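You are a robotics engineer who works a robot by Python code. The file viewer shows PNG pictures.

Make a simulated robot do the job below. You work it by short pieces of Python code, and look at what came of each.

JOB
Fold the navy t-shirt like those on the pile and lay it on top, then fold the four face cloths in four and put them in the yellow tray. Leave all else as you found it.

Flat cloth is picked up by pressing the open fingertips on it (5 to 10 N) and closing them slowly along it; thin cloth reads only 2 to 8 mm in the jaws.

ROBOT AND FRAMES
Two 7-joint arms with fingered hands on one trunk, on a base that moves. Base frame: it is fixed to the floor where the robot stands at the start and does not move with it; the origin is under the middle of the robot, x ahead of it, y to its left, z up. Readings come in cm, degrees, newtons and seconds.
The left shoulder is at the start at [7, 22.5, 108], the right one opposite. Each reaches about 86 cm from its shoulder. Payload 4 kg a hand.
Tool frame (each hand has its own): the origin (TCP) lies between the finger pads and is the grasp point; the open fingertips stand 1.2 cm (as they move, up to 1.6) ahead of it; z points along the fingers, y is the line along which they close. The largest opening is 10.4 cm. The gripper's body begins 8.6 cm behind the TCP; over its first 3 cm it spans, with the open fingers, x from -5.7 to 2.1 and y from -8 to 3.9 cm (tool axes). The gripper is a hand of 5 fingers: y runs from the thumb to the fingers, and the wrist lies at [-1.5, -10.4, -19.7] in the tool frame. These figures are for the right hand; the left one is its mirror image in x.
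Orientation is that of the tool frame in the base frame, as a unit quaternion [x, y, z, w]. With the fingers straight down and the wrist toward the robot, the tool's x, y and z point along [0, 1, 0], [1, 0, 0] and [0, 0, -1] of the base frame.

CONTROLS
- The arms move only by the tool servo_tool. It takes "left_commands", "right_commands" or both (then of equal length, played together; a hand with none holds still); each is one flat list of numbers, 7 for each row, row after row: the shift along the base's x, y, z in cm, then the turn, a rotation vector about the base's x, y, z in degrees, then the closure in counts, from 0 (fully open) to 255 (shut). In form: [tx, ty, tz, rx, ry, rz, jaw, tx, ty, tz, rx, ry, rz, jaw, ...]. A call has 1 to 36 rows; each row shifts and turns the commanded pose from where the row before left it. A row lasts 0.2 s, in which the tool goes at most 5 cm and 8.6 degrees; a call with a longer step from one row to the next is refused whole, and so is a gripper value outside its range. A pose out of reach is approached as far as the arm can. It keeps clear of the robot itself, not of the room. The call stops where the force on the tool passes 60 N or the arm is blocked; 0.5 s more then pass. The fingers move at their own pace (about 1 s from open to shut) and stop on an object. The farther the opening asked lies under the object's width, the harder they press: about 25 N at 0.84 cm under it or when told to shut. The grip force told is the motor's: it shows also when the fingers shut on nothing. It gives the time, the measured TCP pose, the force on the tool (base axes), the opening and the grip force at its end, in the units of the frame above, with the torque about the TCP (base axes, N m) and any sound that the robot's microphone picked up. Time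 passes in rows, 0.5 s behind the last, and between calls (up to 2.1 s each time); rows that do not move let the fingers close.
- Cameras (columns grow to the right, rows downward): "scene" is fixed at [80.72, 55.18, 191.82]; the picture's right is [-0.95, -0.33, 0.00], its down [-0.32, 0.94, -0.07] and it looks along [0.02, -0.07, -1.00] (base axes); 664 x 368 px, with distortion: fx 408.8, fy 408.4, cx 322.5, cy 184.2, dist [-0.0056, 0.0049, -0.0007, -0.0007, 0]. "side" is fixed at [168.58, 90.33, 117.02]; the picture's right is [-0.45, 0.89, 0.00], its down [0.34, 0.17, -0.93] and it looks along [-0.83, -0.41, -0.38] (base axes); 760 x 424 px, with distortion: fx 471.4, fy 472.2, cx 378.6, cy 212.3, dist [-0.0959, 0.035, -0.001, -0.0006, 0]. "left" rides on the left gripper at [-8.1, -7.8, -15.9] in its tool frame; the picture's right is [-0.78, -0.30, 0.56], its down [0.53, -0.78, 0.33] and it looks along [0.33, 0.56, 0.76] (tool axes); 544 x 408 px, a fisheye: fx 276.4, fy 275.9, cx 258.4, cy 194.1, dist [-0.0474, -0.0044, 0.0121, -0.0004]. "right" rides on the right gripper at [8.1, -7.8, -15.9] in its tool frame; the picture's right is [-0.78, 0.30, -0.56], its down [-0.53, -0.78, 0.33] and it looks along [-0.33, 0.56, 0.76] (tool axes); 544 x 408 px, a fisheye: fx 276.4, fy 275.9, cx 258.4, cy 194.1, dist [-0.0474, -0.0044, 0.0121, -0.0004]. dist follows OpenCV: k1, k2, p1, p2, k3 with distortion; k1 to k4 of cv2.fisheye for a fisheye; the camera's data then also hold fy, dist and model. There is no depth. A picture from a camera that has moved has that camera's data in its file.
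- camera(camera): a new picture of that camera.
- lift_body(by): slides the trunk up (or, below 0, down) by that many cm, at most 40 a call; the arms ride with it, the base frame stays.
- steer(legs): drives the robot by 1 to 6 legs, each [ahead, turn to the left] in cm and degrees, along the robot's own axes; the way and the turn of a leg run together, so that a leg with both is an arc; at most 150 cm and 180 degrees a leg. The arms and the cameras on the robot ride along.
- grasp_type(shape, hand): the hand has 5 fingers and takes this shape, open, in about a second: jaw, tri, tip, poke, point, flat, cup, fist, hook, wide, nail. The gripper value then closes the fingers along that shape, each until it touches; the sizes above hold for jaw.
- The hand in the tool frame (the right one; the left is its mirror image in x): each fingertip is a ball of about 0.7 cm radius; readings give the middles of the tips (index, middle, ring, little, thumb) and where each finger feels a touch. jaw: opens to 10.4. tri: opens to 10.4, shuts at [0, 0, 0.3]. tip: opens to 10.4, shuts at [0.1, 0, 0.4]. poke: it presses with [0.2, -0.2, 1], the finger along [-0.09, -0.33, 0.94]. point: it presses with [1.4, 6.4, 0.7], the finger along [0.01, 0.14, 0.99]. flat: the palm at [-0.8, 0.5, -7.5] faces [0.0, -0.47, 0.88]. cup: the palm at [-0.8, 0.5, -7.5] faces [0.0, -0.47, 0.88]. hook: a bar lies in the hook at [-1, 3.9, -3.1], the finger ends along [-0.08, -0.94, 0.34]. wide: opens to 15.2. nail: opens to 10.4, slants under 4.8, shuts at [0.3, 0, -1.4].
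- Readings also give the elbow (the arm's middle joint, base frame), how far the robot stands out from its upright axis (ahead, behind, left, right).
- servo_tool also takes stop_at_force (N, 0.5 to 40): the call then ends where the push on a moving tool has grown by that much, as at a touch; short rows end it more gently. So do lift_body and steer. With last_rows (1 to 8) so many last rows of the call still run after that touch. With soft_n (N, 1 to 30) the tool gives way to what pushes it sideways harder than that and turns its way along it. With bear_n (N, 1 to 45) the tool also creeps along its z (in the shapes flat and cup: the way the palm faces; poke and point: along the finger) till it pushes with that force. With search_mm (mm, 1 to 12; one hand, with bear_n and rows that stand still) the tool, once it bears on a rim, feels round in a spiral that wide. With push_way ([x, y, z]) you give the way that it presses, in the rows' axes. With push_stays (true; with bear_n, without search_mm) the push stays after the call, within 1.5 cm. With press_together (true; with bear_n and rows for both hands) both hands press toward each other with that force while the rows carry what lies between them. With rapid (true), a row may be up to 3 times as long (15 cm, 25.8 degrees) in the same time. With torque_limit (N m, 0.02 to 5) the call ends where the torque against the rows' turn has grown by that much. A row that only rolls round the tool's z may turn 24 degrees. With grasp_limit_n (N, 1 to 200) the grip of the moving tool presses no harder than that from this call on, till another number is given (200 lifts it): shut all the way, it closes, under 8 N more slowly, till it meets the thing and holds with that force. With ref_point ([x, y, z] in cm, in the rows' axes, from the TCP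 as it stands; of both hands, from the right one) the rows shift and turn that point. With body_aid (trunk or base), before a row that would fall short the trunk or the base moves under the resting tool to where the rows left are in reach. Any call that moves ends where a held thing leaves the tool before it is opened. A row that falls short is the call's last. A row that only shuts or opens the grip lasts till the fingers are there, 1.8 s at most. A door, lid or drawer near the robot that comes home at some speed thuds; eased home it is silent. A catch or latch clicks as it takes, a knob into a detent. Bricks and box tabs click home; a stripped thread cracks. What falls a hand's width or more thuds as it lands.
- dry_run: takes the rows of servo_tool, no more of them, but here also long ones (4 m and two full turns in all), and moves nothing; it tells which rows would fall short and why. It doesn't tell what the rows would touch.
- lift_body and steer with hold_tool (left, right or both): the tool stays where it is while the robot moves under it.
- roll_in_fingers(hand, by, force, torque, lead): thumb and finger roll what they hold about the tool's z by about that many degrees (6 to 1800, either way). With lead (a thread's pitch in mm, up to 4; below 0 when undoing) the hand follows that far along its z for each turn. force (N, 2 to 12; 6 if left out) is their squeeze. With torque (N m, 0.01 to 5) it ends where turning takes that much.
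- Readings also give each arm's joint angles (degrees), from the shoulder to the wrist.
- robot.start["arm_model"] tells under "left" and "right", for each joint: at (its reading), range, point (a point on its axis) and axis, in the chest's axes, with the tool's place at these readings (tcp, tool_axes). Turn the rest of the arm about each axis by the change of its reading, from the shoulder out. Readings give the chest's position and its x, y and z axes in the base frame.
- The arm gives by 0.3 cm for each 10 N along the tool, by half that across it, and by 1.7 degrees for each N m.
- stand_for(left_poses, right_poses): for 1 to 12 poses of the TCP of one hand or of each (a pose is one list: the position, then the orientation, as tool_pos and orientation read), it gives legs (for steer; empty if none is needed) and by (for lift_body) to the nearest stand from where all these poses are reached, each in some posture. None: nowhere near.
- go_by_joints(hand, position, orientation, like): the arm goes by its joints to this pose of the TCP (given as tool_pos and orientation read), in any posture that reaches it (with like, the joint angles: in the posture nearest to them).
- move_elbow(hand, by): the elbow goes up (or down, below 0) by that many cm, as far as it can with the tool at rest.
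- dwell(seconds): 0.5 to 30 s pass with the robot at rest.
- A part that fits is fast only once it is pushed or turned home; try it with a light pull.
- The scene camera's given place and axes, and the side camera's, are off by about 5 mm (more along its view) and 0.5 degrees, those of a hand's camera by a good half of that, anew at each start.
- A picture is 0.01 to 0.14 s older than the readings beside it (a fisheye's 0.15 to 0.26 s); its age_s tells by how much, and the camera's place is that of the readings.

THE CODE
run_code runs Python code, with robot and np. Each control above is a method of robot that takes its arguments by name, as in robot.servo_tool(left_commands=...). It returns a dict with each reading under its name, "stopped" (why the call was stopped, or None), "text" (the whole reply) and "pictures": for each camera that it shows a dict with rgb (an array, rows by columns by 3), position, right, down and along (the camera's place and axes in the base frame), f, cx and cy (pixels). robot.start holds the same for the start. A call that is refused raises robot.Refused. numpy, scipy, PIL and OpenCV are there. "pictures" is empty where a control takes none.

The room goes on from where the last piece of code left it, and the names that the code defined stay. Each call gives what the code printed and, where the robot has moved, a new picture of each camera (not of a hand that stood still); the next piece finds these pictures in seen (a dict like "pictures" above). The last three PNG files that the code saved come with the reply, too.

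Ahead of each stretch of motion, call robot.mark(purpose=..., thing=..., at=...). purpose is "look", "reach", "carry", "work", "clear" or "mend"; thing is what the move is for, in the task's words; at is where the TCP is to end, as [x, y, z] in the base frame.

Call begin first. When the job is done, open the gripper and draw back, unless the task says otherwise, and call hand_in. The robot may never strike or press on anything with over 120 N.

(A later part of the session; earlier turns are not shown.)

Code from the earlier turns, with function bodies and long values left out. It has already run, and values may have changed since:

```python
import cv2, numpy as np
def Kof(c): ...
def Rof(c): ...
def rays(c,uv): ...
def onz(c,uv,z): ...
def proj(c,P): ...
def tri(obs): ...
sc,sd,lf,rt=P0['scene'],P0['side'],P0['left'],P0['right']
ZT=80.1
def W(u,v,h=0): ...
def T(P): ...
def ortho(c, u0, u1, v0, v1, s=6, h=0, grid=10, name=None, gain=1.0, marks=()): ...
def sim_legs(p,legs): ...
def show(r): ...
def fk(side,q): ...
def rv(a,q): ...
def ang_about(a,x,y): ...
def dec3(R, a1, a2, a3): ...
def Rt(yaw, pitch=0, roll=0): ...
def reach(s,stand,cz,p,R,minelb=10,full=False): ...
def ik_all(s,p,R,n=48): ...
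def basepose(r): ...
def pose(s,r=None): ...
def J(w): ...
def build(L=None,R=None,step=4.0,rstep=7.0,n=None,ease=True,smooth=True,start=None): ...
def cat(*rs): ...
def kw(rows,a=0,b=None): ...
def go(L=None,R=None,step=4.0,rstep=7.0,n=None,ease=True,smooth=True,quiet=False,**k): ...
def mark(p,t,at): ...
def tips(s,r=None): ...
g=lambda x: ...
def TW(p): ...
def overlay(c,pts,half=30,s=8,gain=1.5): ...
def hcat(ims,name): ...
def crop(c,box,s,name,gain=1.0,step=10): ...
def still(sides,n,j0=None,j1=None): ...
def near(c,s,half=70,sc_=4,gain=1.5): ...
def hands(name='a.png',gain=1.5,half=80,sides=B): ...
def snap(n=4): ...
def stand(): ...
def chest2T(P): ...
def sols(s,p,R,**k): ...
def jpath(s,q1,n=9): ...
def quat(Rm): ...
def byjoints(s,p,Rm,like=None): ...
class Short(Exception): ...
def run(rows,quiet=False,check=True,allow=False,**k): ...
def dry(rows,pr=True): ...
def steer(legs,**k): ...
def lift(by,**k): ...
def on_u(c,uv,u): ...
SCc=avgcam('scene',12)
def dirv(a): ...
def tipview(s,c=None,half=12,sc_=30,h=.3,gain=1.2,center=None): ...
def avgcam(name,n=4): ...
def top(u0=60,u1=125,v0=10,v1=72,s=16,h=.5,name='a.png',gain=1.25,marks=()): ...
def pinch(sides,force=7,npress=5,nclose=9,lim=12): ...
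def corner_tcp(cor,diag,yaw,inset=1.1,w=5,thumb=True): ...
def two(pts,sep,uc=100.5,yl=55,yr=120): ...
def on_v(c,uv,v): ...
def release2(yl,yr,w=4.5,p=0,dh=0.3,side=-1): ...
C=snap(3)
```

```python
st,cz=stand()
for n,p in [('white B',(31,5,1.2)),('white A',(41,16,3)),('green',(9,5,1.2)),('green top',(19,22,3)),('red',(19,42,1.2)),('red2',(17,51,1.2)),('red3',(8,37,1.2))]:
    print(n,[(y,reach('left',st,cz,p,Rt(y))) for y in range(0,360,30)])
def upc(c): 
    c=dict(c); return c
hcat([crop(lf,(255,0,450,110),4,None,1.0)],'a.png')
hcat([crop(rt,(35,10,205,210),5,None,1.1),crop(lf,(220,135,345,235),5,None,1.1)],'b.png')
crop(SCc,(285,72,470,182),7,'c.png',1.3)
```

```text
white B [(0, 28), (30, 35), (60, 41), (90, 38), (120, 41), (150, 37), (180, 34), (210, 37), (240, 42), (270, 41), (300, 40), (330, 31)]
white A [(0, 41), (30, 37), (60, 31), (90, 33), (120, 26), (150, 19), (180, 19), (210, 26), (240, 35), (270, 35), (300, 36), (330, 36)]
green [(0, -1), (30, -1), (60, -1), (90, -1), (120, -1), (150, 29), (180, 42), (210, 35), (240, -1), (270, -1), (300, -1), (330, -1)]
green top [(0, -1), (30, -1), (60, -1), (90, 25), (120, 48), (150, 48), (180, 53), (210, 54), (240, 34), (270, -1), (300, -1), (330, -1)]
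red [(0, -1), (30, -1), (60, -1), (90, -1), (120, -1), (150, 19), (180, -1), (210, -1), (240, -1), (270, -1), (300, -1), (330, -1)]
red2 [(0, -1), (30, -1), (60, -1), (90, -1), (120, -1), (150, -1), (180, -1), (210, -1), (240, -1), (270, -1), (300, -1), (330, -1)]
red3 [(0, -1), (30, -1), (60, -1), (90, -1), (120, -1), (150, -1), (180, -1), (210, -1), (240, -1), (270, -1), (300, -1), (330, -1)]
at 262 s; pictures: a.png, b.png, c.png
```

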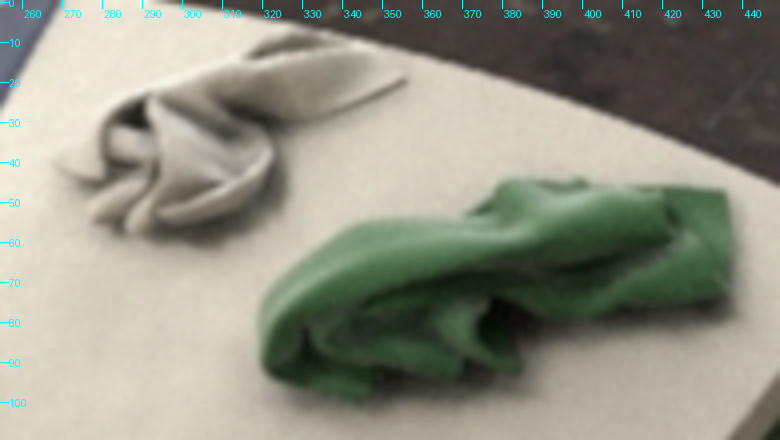

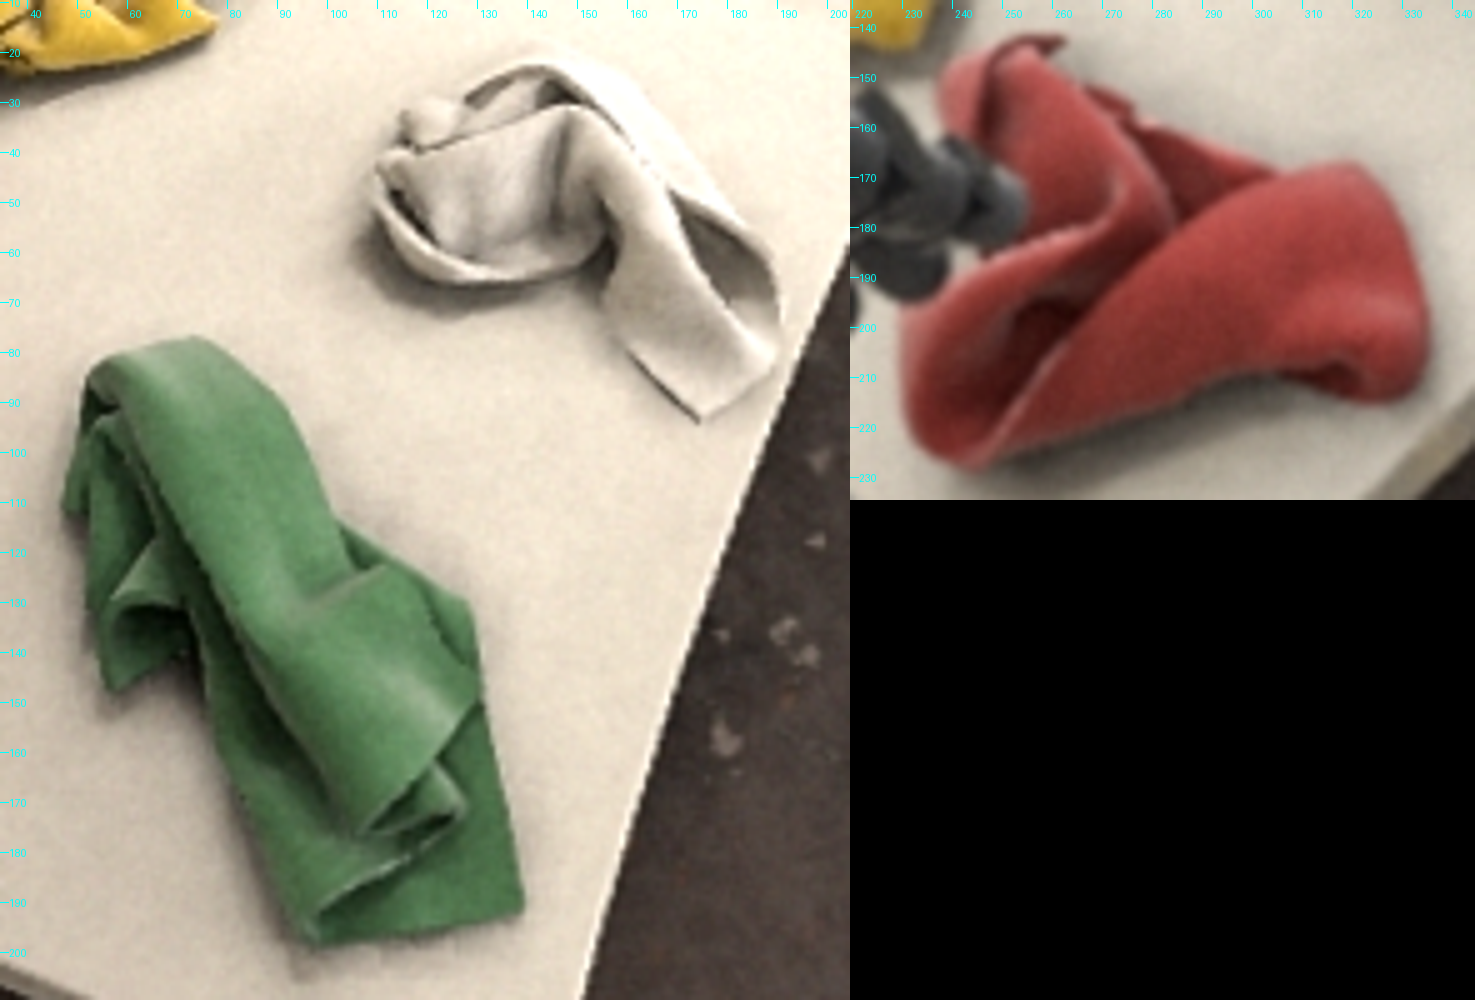

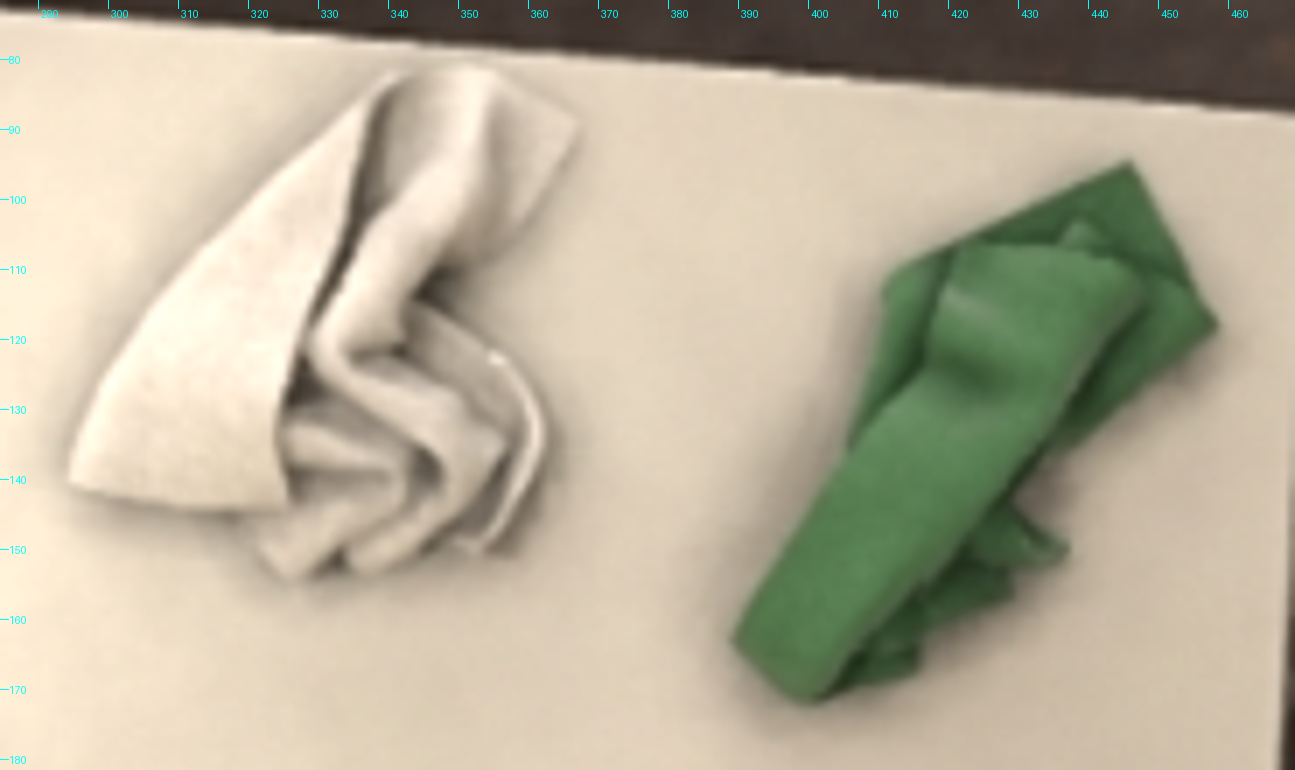

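```python
for n,ob in [('B',[(SCc,(367,89)),(rt,(174,94)),(lf,(355.5,19.5))]),('G',[(SCc,(445.7,94.5)),(rt,(139,191)),(lf,(435.5,47.5))])]:
    X,e=tri(ob); print(n,T(X),e)
tcp=corner_tcp((28.7,2.5),17,24,1.1,4); print(tcp)
mark('reach','white face cloth',(*tcp,1.2))
rows=build(L=[((50,33,17),Rt(65),J(4)),((35,10,14),Rt(32,2)),((*tcp,7.5),Rt(24,2.5))],R=[((136,48,21),Rt(75)),((127,41,20),Rt(110)),((126,40,20),Rt(115))])
r=run(rows)
hcat([tipview('left',gain=1.0)],'a.png')
```

```text
B [28.92  2.95  0.94] [0.48, 0.6, 0.44]
G [7.35 2.82 1.55] [0.44, 0.38, 0.29]
[32.31  3.96]
t 265.9 stopped None base [100.72  -6.73  89.85] chest z 116.12
  left uvh [32.27  3.91  7.51] F [-2.4, -1.6, 0.5] w 4.1 gf 0.0 q [85.7, 116.3, -109.5, 59.1, 135.6, -95.8, -129.6] elb [ 47.79 -12.51  36.3 ]
  right uvh [125.96  39.97  19.99] F [1.0, 0.3, -0.5] w 4.92 gf 0.1 q [107.3, 75.0, -101.7, 126.7, 78.7, -58.7, 30.8] elb [154.62  10.18  38.7 ]
at 266 s; pictures: scene, right, left, side, a.png
```

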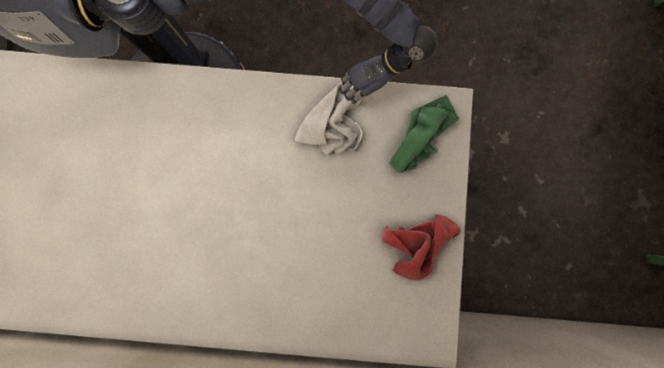

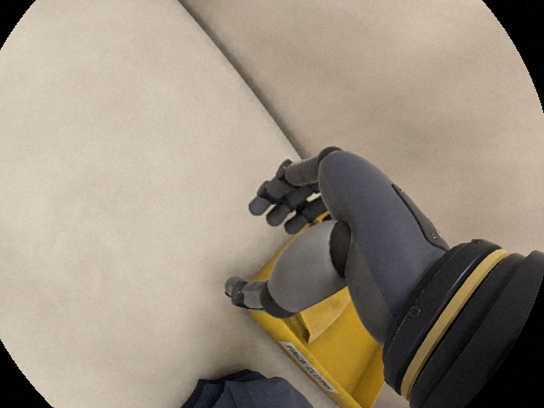

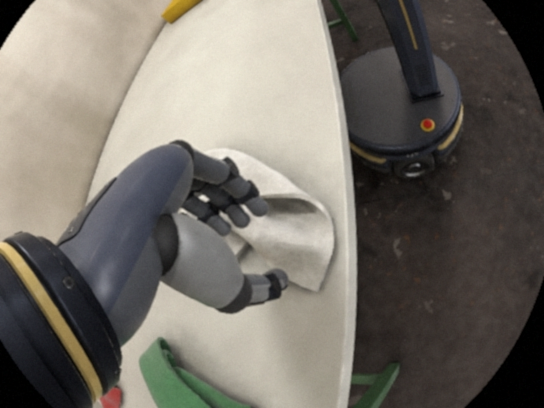

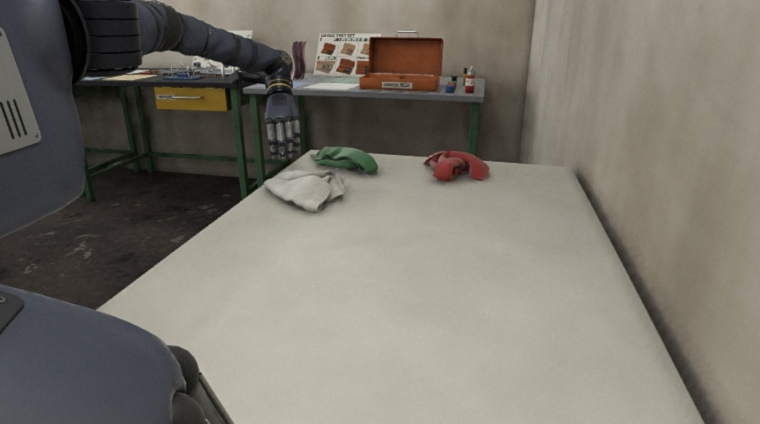

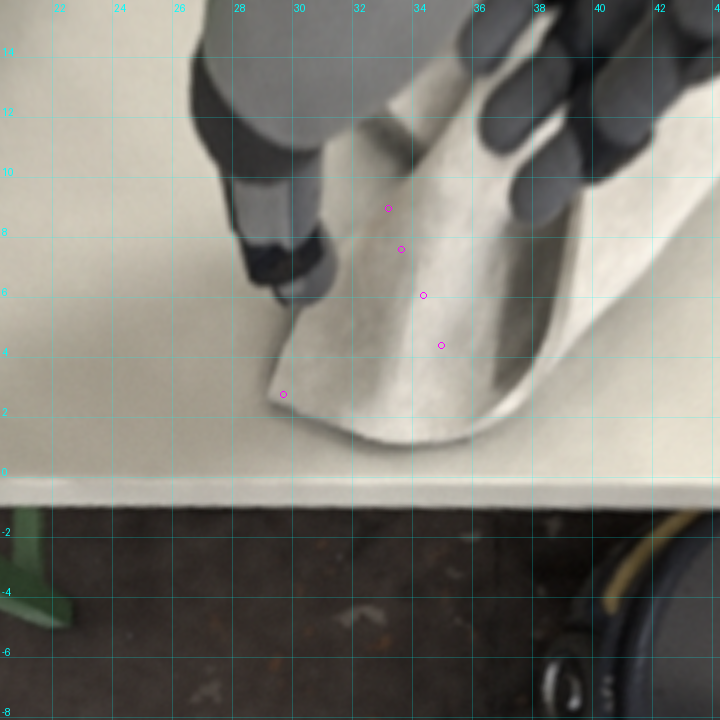

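```python
mark('reach','white face cloth',(32.9,4.3,1.2))
r=go(L=[((32.9,4.3,1.8),Rt(24,2.5),J(4.5))],step=2,quiet=True)
r=pinch(['left'],force=8,npress=5,nclose=8); print(r['left_fingertips'])
hands(sides=['left'],gain=1.0)
```

```text
t 271.6 stopped None base [100.84  -6.74  89.85] chest z 116.12
  left uvh [33.08  4.43  1.14] F [0.7, 0.3, 7.9] w 1.42 gf 12.0 q [94.3, 112.9, -126.3, 56.0, 139.0, -89.1, -134.7] elb [ 47.19 -10.81  34.  ]
  right uvh [126.08  39.98  19.96] F [0.3, -0.5, 1.1] w 4.92 gf 0.1 q [107.3, 75.0, -101.7, 126.6, 78.7, -58.7, 30.8] elb [154.62  10.18  38.7 ]
[[-0.59, 1.29, 0.31], [1.05, 1.3, 0.31], [2.77, 1.06, -0.01], [4.23, 1.19, -1.23], [-0.08, -0.56, -0.04]]
at 272 s; pictures: scene, left, side, a.png
```

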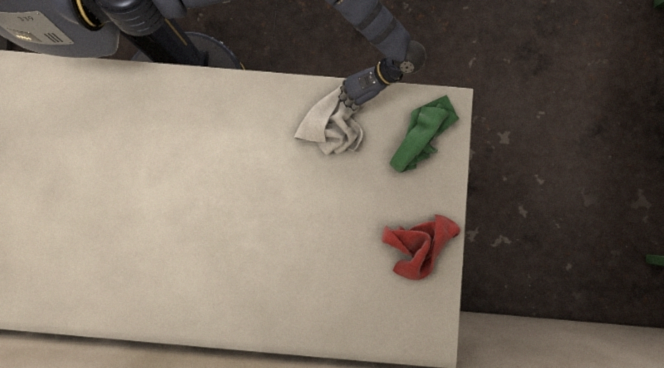

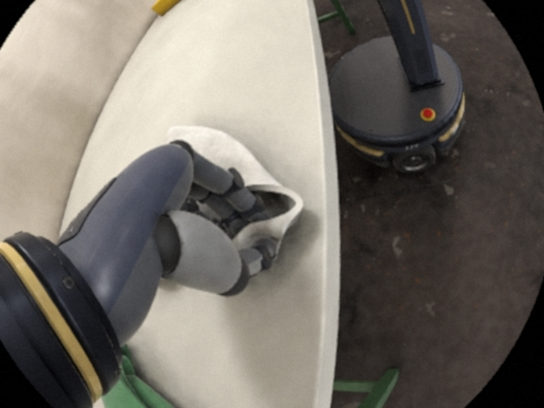

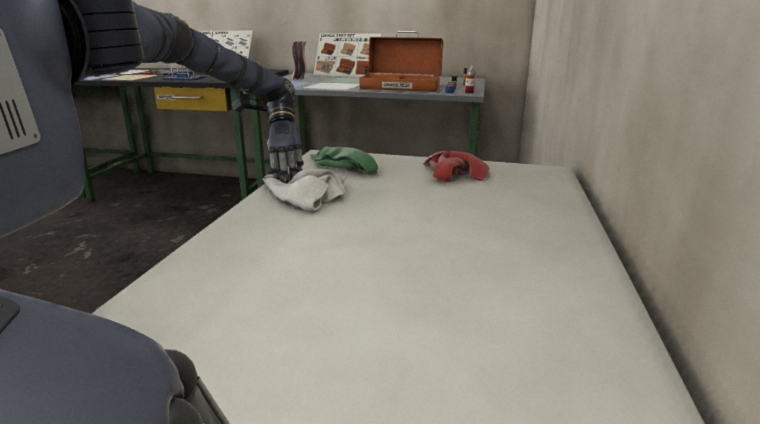

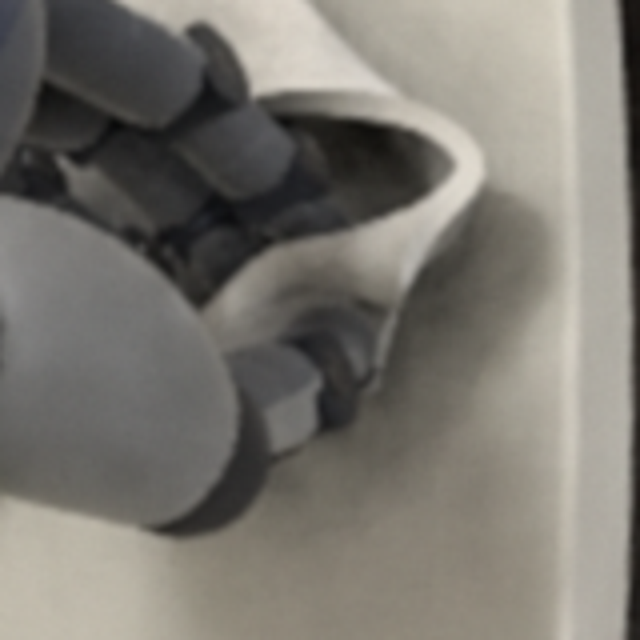

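```python
mark('carry','white face cloth',(96,60,36))
rows=build(L=[((33.1,4.5,3),Rt(24,2))],n=3,ease=False)
st={'left':(np.array([33.1,4.5,3]),Rt(24,2),255)}
rows=cat(rows,build(L=[((35,9,13),Rt(27,2)),((50,30,33),Rt(50,5)),((78,53,37),Rt(68,10)),((96,60,36),Rt(72,12))],step=3.3,start=st))
r=run(rows)
C=snap(3)
hcat([crop(C['side'],(400,90,640,424),3,None,1.15),crop(C['left'],(180,140,380,340),4,None,1.0)],'a.png')
```

```text
t 279.1 stopped None base [100.73  -6.71  89.85] chest z 116.08
  left uvh [95.86 59.94 35.64] F [0.8, -1.5, 0.5] w 0.89 gf 11.8 q [90.6, 21.5, -59.7, 82.2, 55.6, -81.5, 36.0] elb [67.83 31.63 37.3 ]
  right uvh [126.    40.01  19.98] F [0.6, -0.7, 0.5] w 4.92 gf 0.0 q [107.4, 75.0, -101.6, 126.6, 78.7, -58.8, 30.8] elb [154.62  10.18  38.7 ]
at 282 s; pictures: scene, left, side, a.png
```

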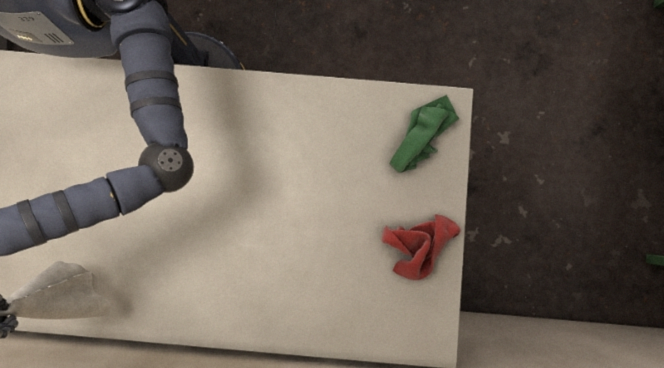

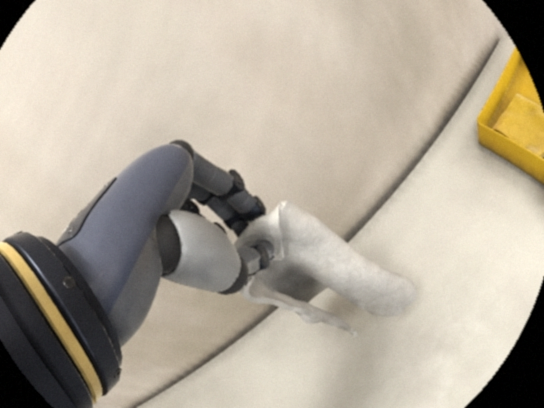

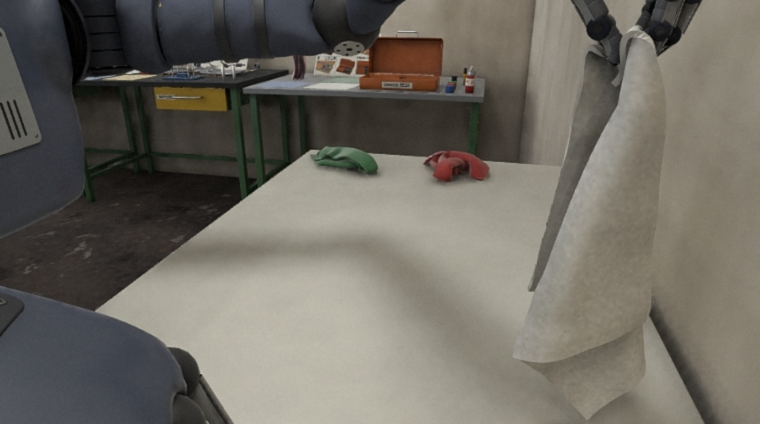

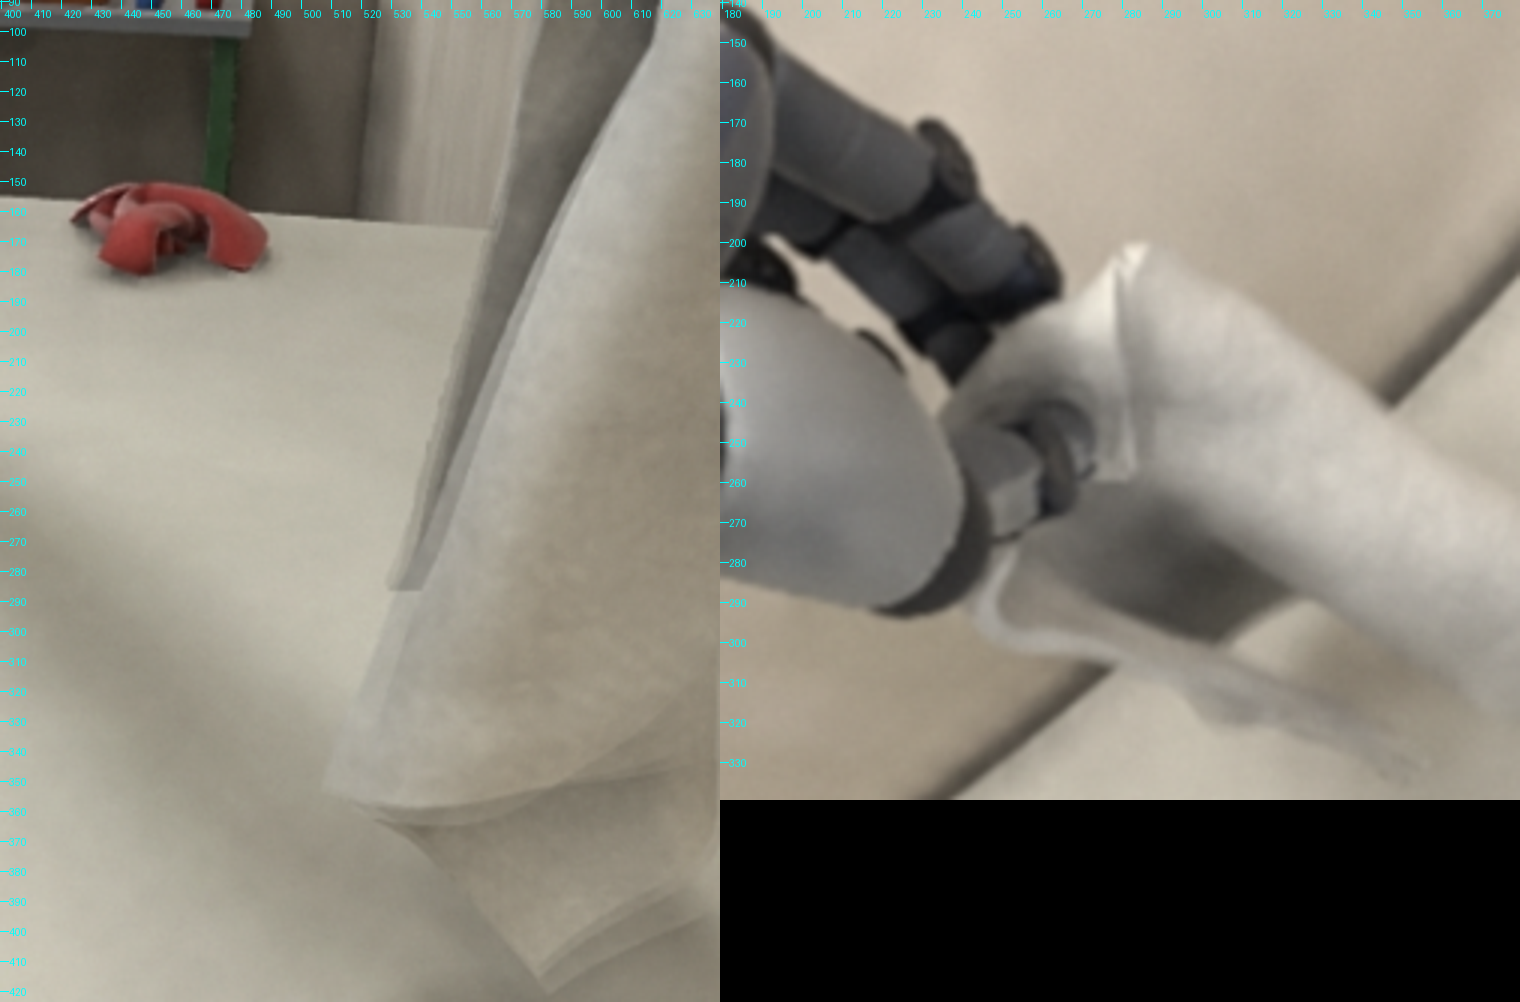

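```python
C=snap(3)
hcat([crop(C['side'],(480,200,680,424),3,None,1.15),crop(C['left'],(230,180,440,360),4,None,1.0)],'a.png')
hcat([crop(C['scene'],(0,240,150,340),6,None,1.3),crop(C['right'],(0,0,250,250),2,None,1.2)],'b.png')
```

```text
at 288 s; pictures: a.png, b.png
```

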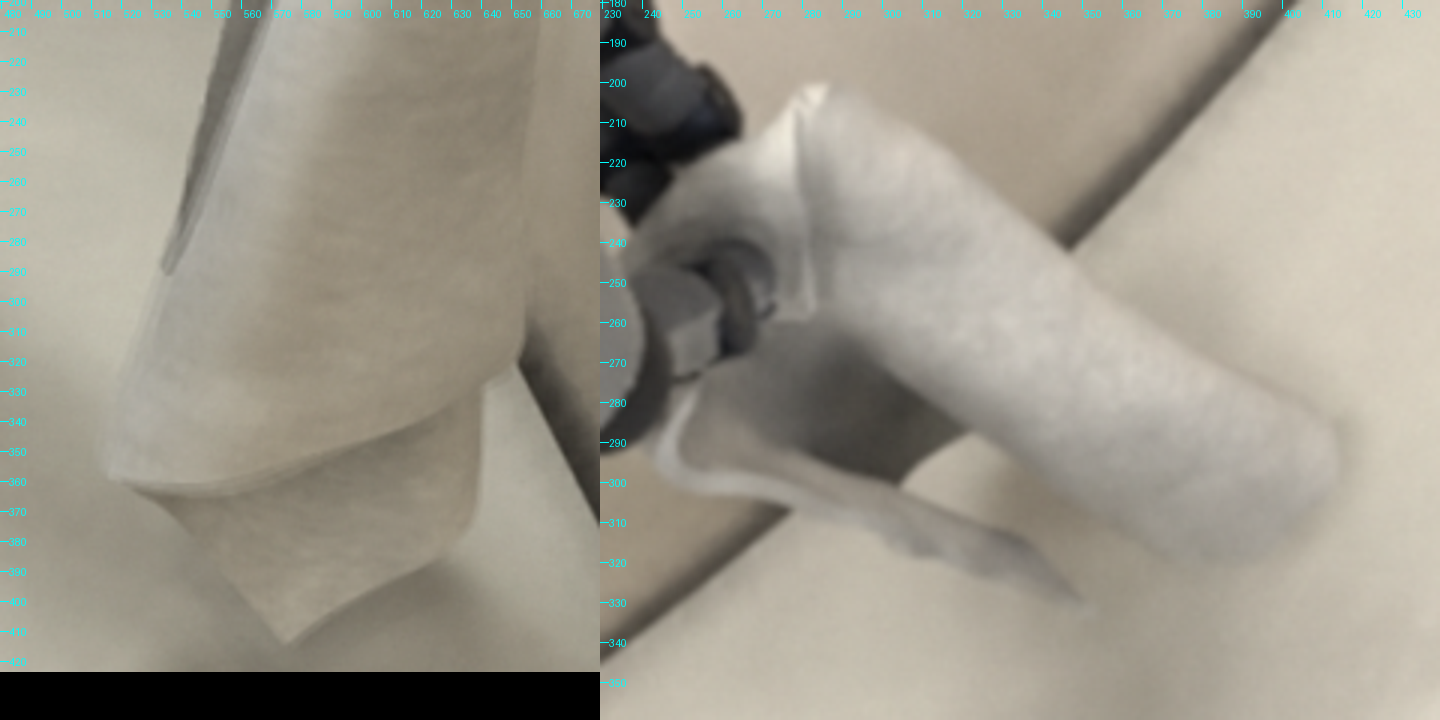

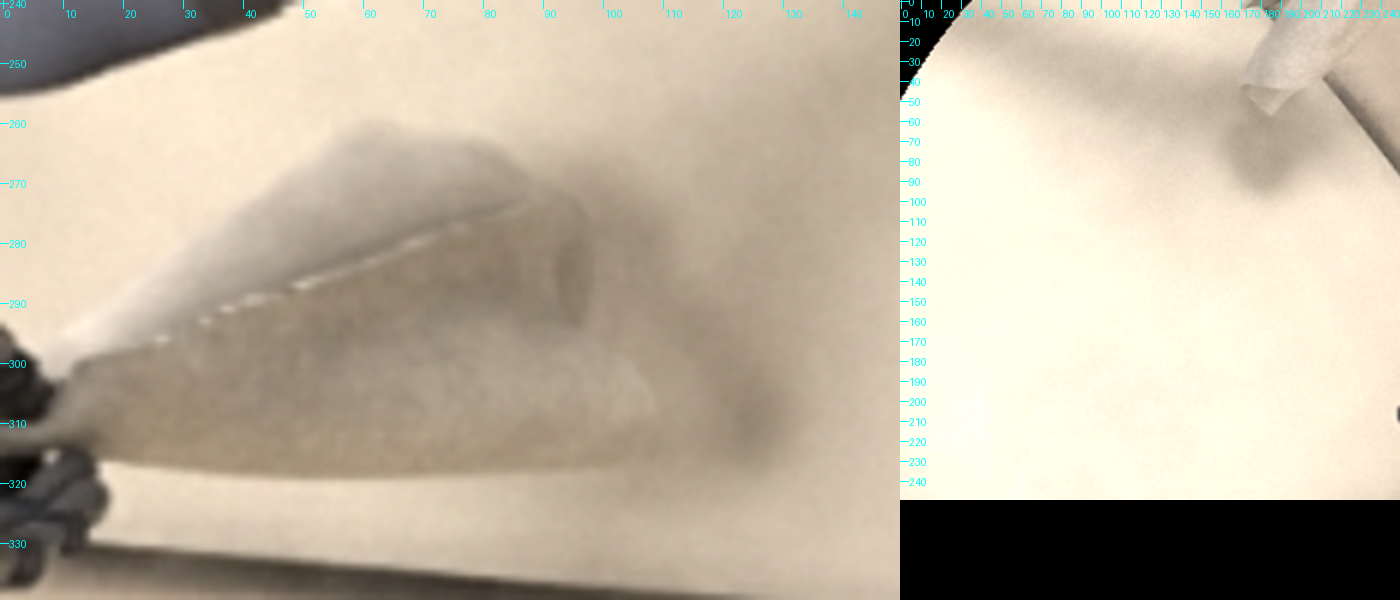

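```python
for n,ob in [('C',[(C['left'],(355,333)),(C['side'],(535,291))]),('C scene',[(C['scene'],(90,271)),(C['side'],(535,291))]),('D',[(C['side'],(575,413)),(C['right'],(185,57))]),('roll front',[(C['side'],(514,358)),(C['right'],(171,42))]),('roll front2',[(C['side'],(514,358)),(C['left'],(385,320))]),('back',[(C['side'],(638,378)),(C['scene'],(108,312))])]:
    X,e=tri(ob); print(n,T(X),e)
ortho(C['left'],82,112,45,75,s=24,h=11,grid=5,gain=1.0,name='a.png')
```

```text
C [92.59 56.32 13.66] [0.18, 0.18]
C scene [92.28 56.24 13.46] [0.31, 0.31]
D [97.69 60.94  4.44] [0.04, 0.04]
roll front [98.5  54.71 10.33] [0.05, 0.05]
roll front2 [96.24 55.35  8.68] [0.34, 0.34]
back [91.49 67.87  4.13] [0.2, 0.2]
at 288 s; pictures: a.png
```

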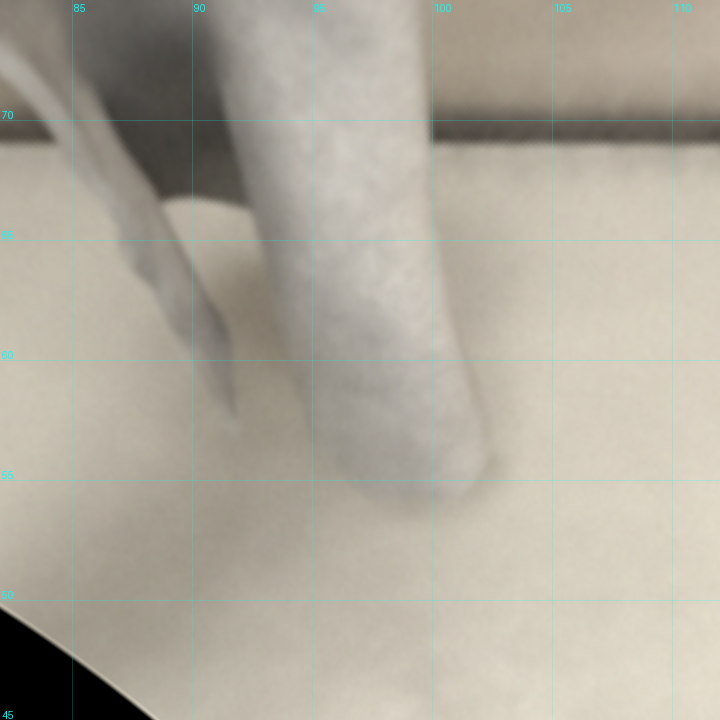

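```python
mark('work','white face cloth',(72,32.5,2.3))
d=dirv(215); p0=np.array([101,53.])
rows=build(L=[((*(p0-1*d),34),Rt(165,0)),((*(p0+2.5*d),29.5),Rt(167,0)),((*(p0+30*d),5),Rt(167,-10)),((*(p0+35*d),2.3),Rt(167,-14))],step=2.3,rstep=6)
r=run(rows)
top(55,120,15,72)
```

```text
t 296.9 stopped None base [100.71  -6.72  89.85] chest z 116.02
  left uvh [72.35 32.89  2.29] F [3.5, 0.4, -0.9] w 0.6 gf 12.4 q [95.6, 58.2, -122.0, 126.9, 63.3, -86.6, 150.7] elb [51.18 19.23 36.7 ]
  right uvh [126.01  40.03  20.04] F [1.3, 0.7, 0.5] w 4.92 gf 0.1 q [107.5, 75.0, -101.6, 126.5, 78.9, -58.9, 30.7] elb [154.62  10.18  38.7 ]
at 297 s; pictures: scene, left, side, a.png
```

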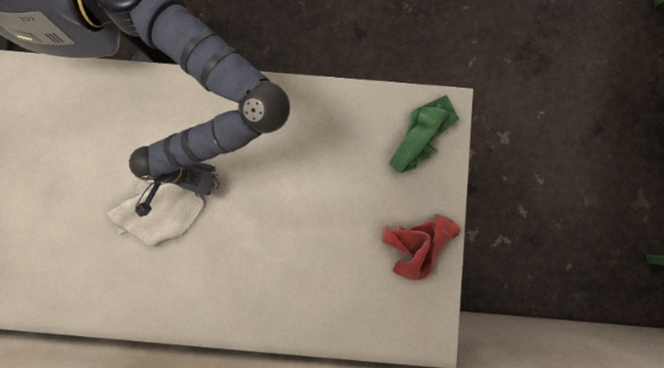

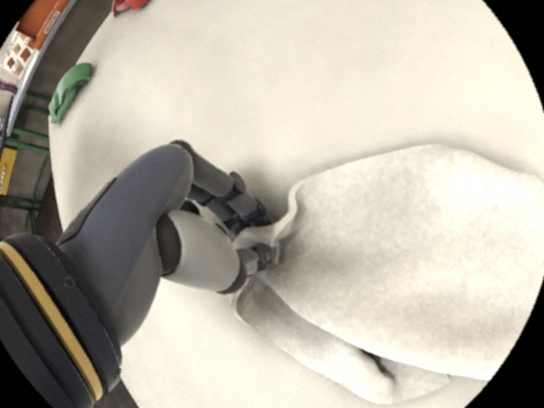

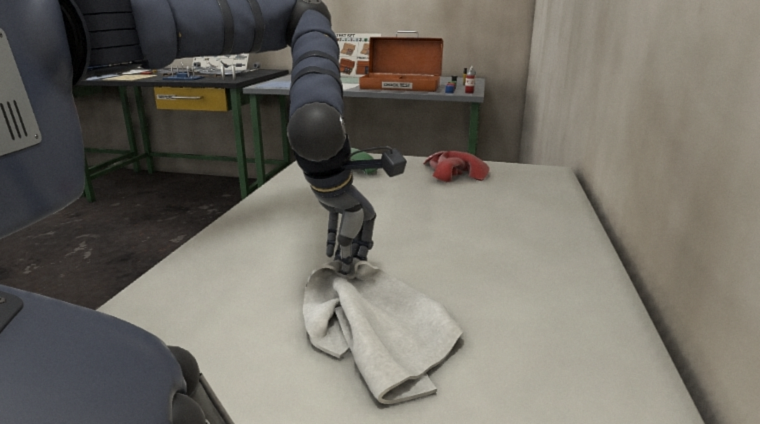

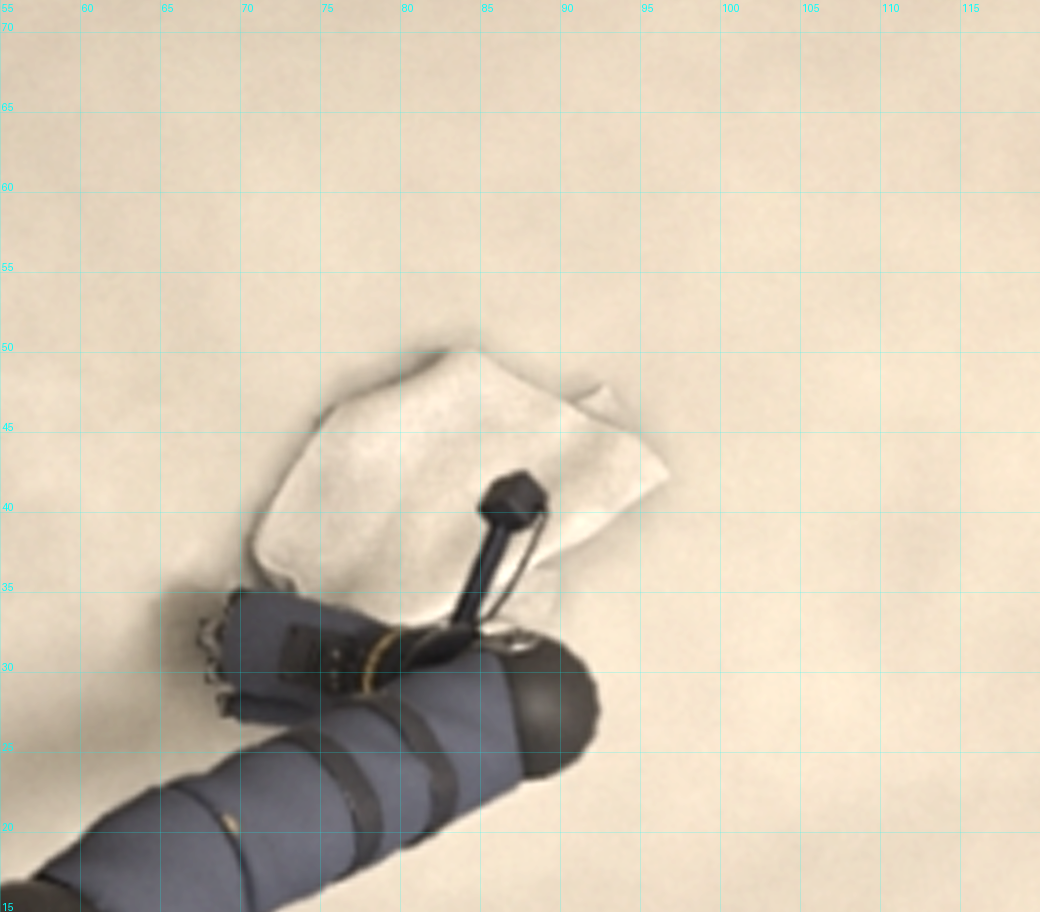

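```python
C=snap(6)
def enh(c,box,s,lo,hi):
    im=np.array(crop(c,box,s,None,1.0,step=0)).astype(float)
    im=np.clip((im-lo)/(hi-lo),0,1)*255
    c2=dict(c); c2['rgb']=np.clip((c['rgb'].astype(float)-lo)/(hi-lo),0,1)*255
    return crop(c2,box,s,None,1.0)
enh(C['side'],(290,245,480,415),6,40,215).save('a.png')
enh(C['left'],(220,120,544,408),3,90,255).save('b.png')
enh(C['right'],(30,0,230,130),6,90,250).save('c.png')
```

```text
at 297 s; pictures: a.png, b.png, c.png
```

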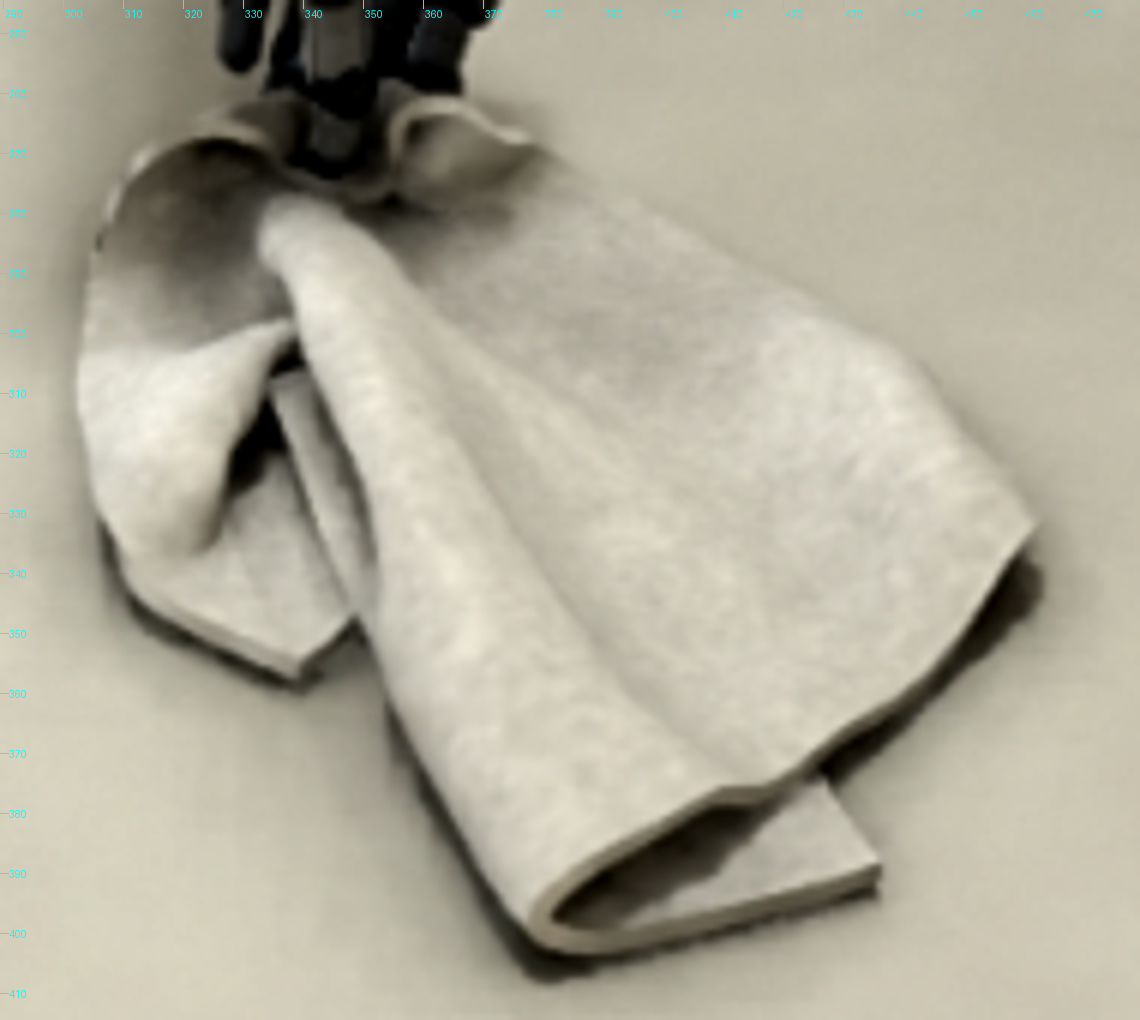

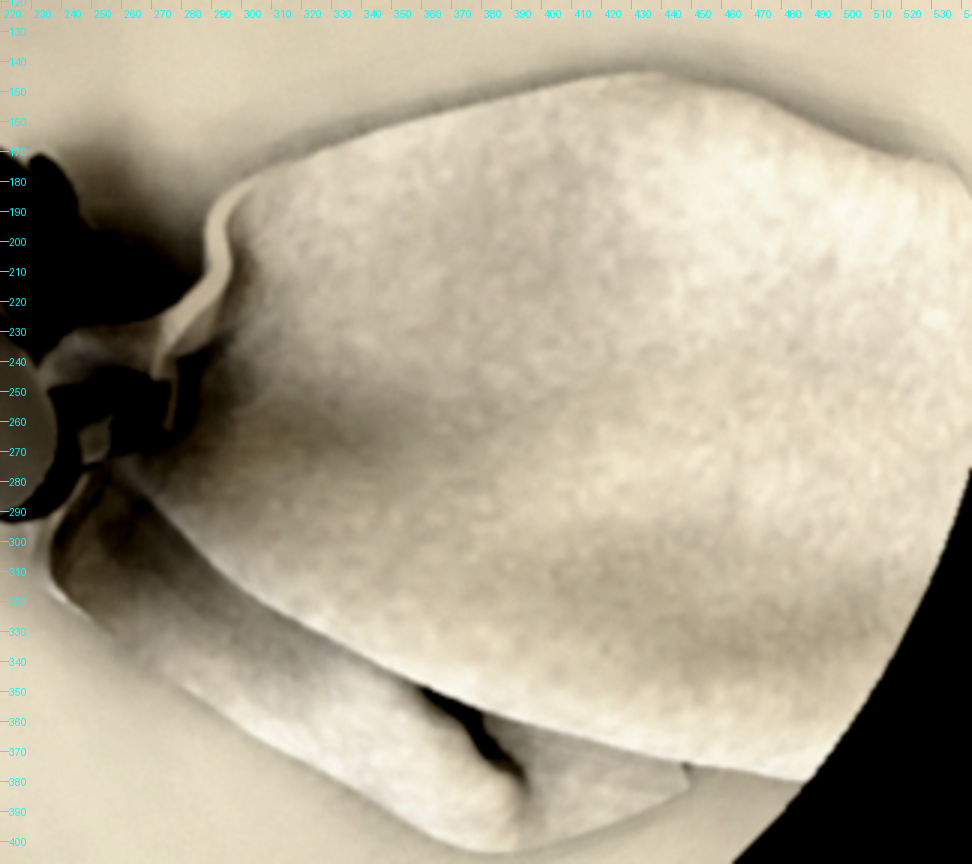

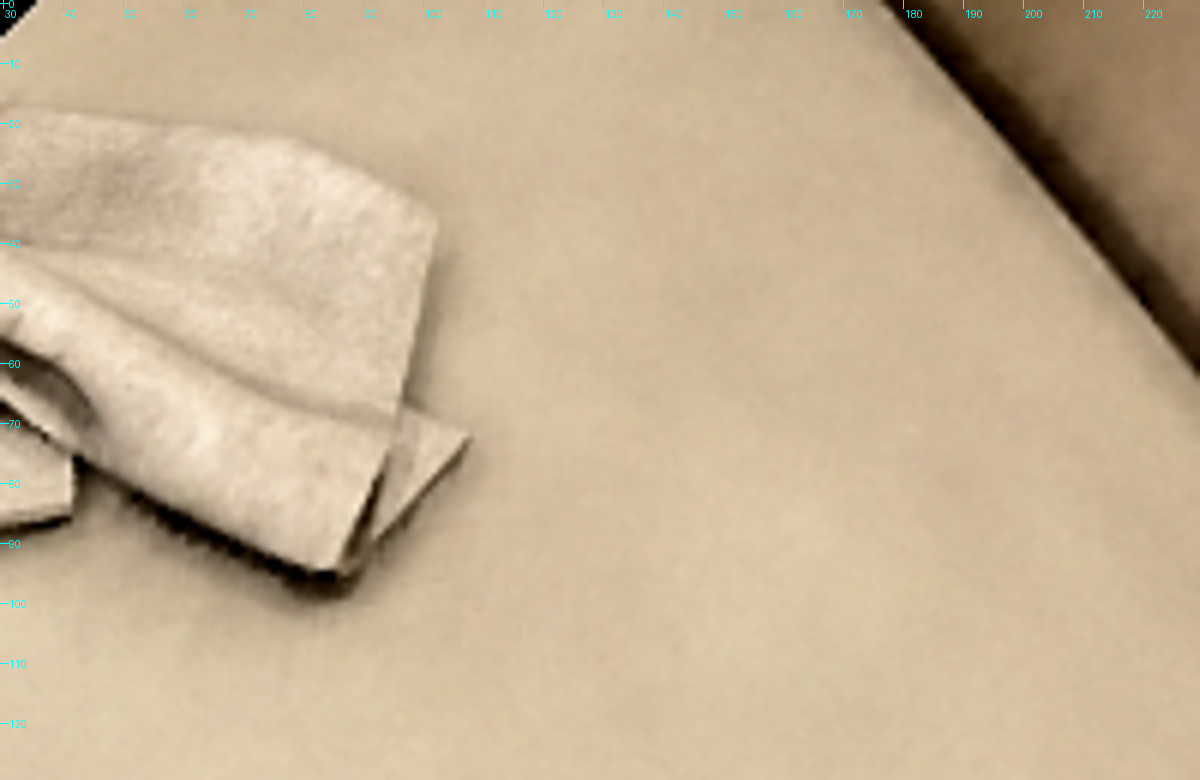

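```python
for n,ob in [('A',[(C['side'],(461.5,332)),(C['right'],(102.5,36)),(C['scene'],proj(C['scene'],W(84.6,50.1,.5))[0])]),('bend',[(C['side'],(439,302)),(C['right'],(78,22.5))]),('D',[(C['side'],(434.5,389)),(C['right'],(108,72))]),('C',[(C['side'],(339,354)),(C['right'],(41.5,85))])]:
    X,e=tri(ob); print(n,T(X),e)
print('D edge',T(onz(C['side'],[(434.5,389),(426,374)],ZT+.35)),T(onz(C['right'],[(108,72),(97,66.5)],ZT+.35)))
print('edge L cam',T(onz(C['left'],[(435,143),(480,155),(535,174)],ZT+1)))
```

```text
A [84.27 50.16  1.72] [0.31, 0.47, 0.25]
bend [79.59 46.73  2.74] [0.17, 0.17]
D [94.13 47.85  1.64] [0.02, 0.02]
C [91.3  36.54  1.69] [0.29, 0.29]
D edge [[92.71 47.77  0.35]
 [90.55 46.57  0.35]] [[93.1  48.53  0.35]
 [91.01 47.17  0.35]]
edge L cam [[76.16 46.56  1.  ]
 [79.29 48.45  1.  ]
 [83.78 51.02  1.  ]]
at 297 s; pictures: none, as the robot has not moved
```

```python
mark('reach','white face cloth',(83.2,47.6,1.2))
r=go(L=[((72,32.6,3.0),Rt(110,-4)),((71.8,32.4,3.2),Rt(95,0))],R=[((92,46,13),Rt(118,1),J(4.4)),((83.3,47.6,5),Rt(120,1),J(4.4))],step=3.5)
c=avgcam('right',4)
c2=dict(c); c2['rgb']=(np.clip((c['rgb'].astype(float)-70)/170,0,1)*255).astype(np.uint8)
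hcat([tipview('right',c2,h=1.2,gain=1.0)],'a.png')
```

```text
t 300.6 stopped None base [100.71  -6.72  89.85] chest z 116.04
  left uvh [71.83 32.45  3.18] F [1.6, -1.8, -2.0] w 0.65 gf 12.7 q [89.0, 79.7, -122.0, 139.0, 24.0, -61.1, 86.9] elb [46.06  7.95 34.81]
  right uvh [83.25 47.6   4.97] F [2.1, -0.4, -0.7] w 4.42 gf 0.1 q [83.0, -3.1, -102.0, 77.6, 50.4, -56.9, 65.9] elb [119.59  32.76  31.5 ]
at 301 s; pictures: scene, right, left, side, a.png
```

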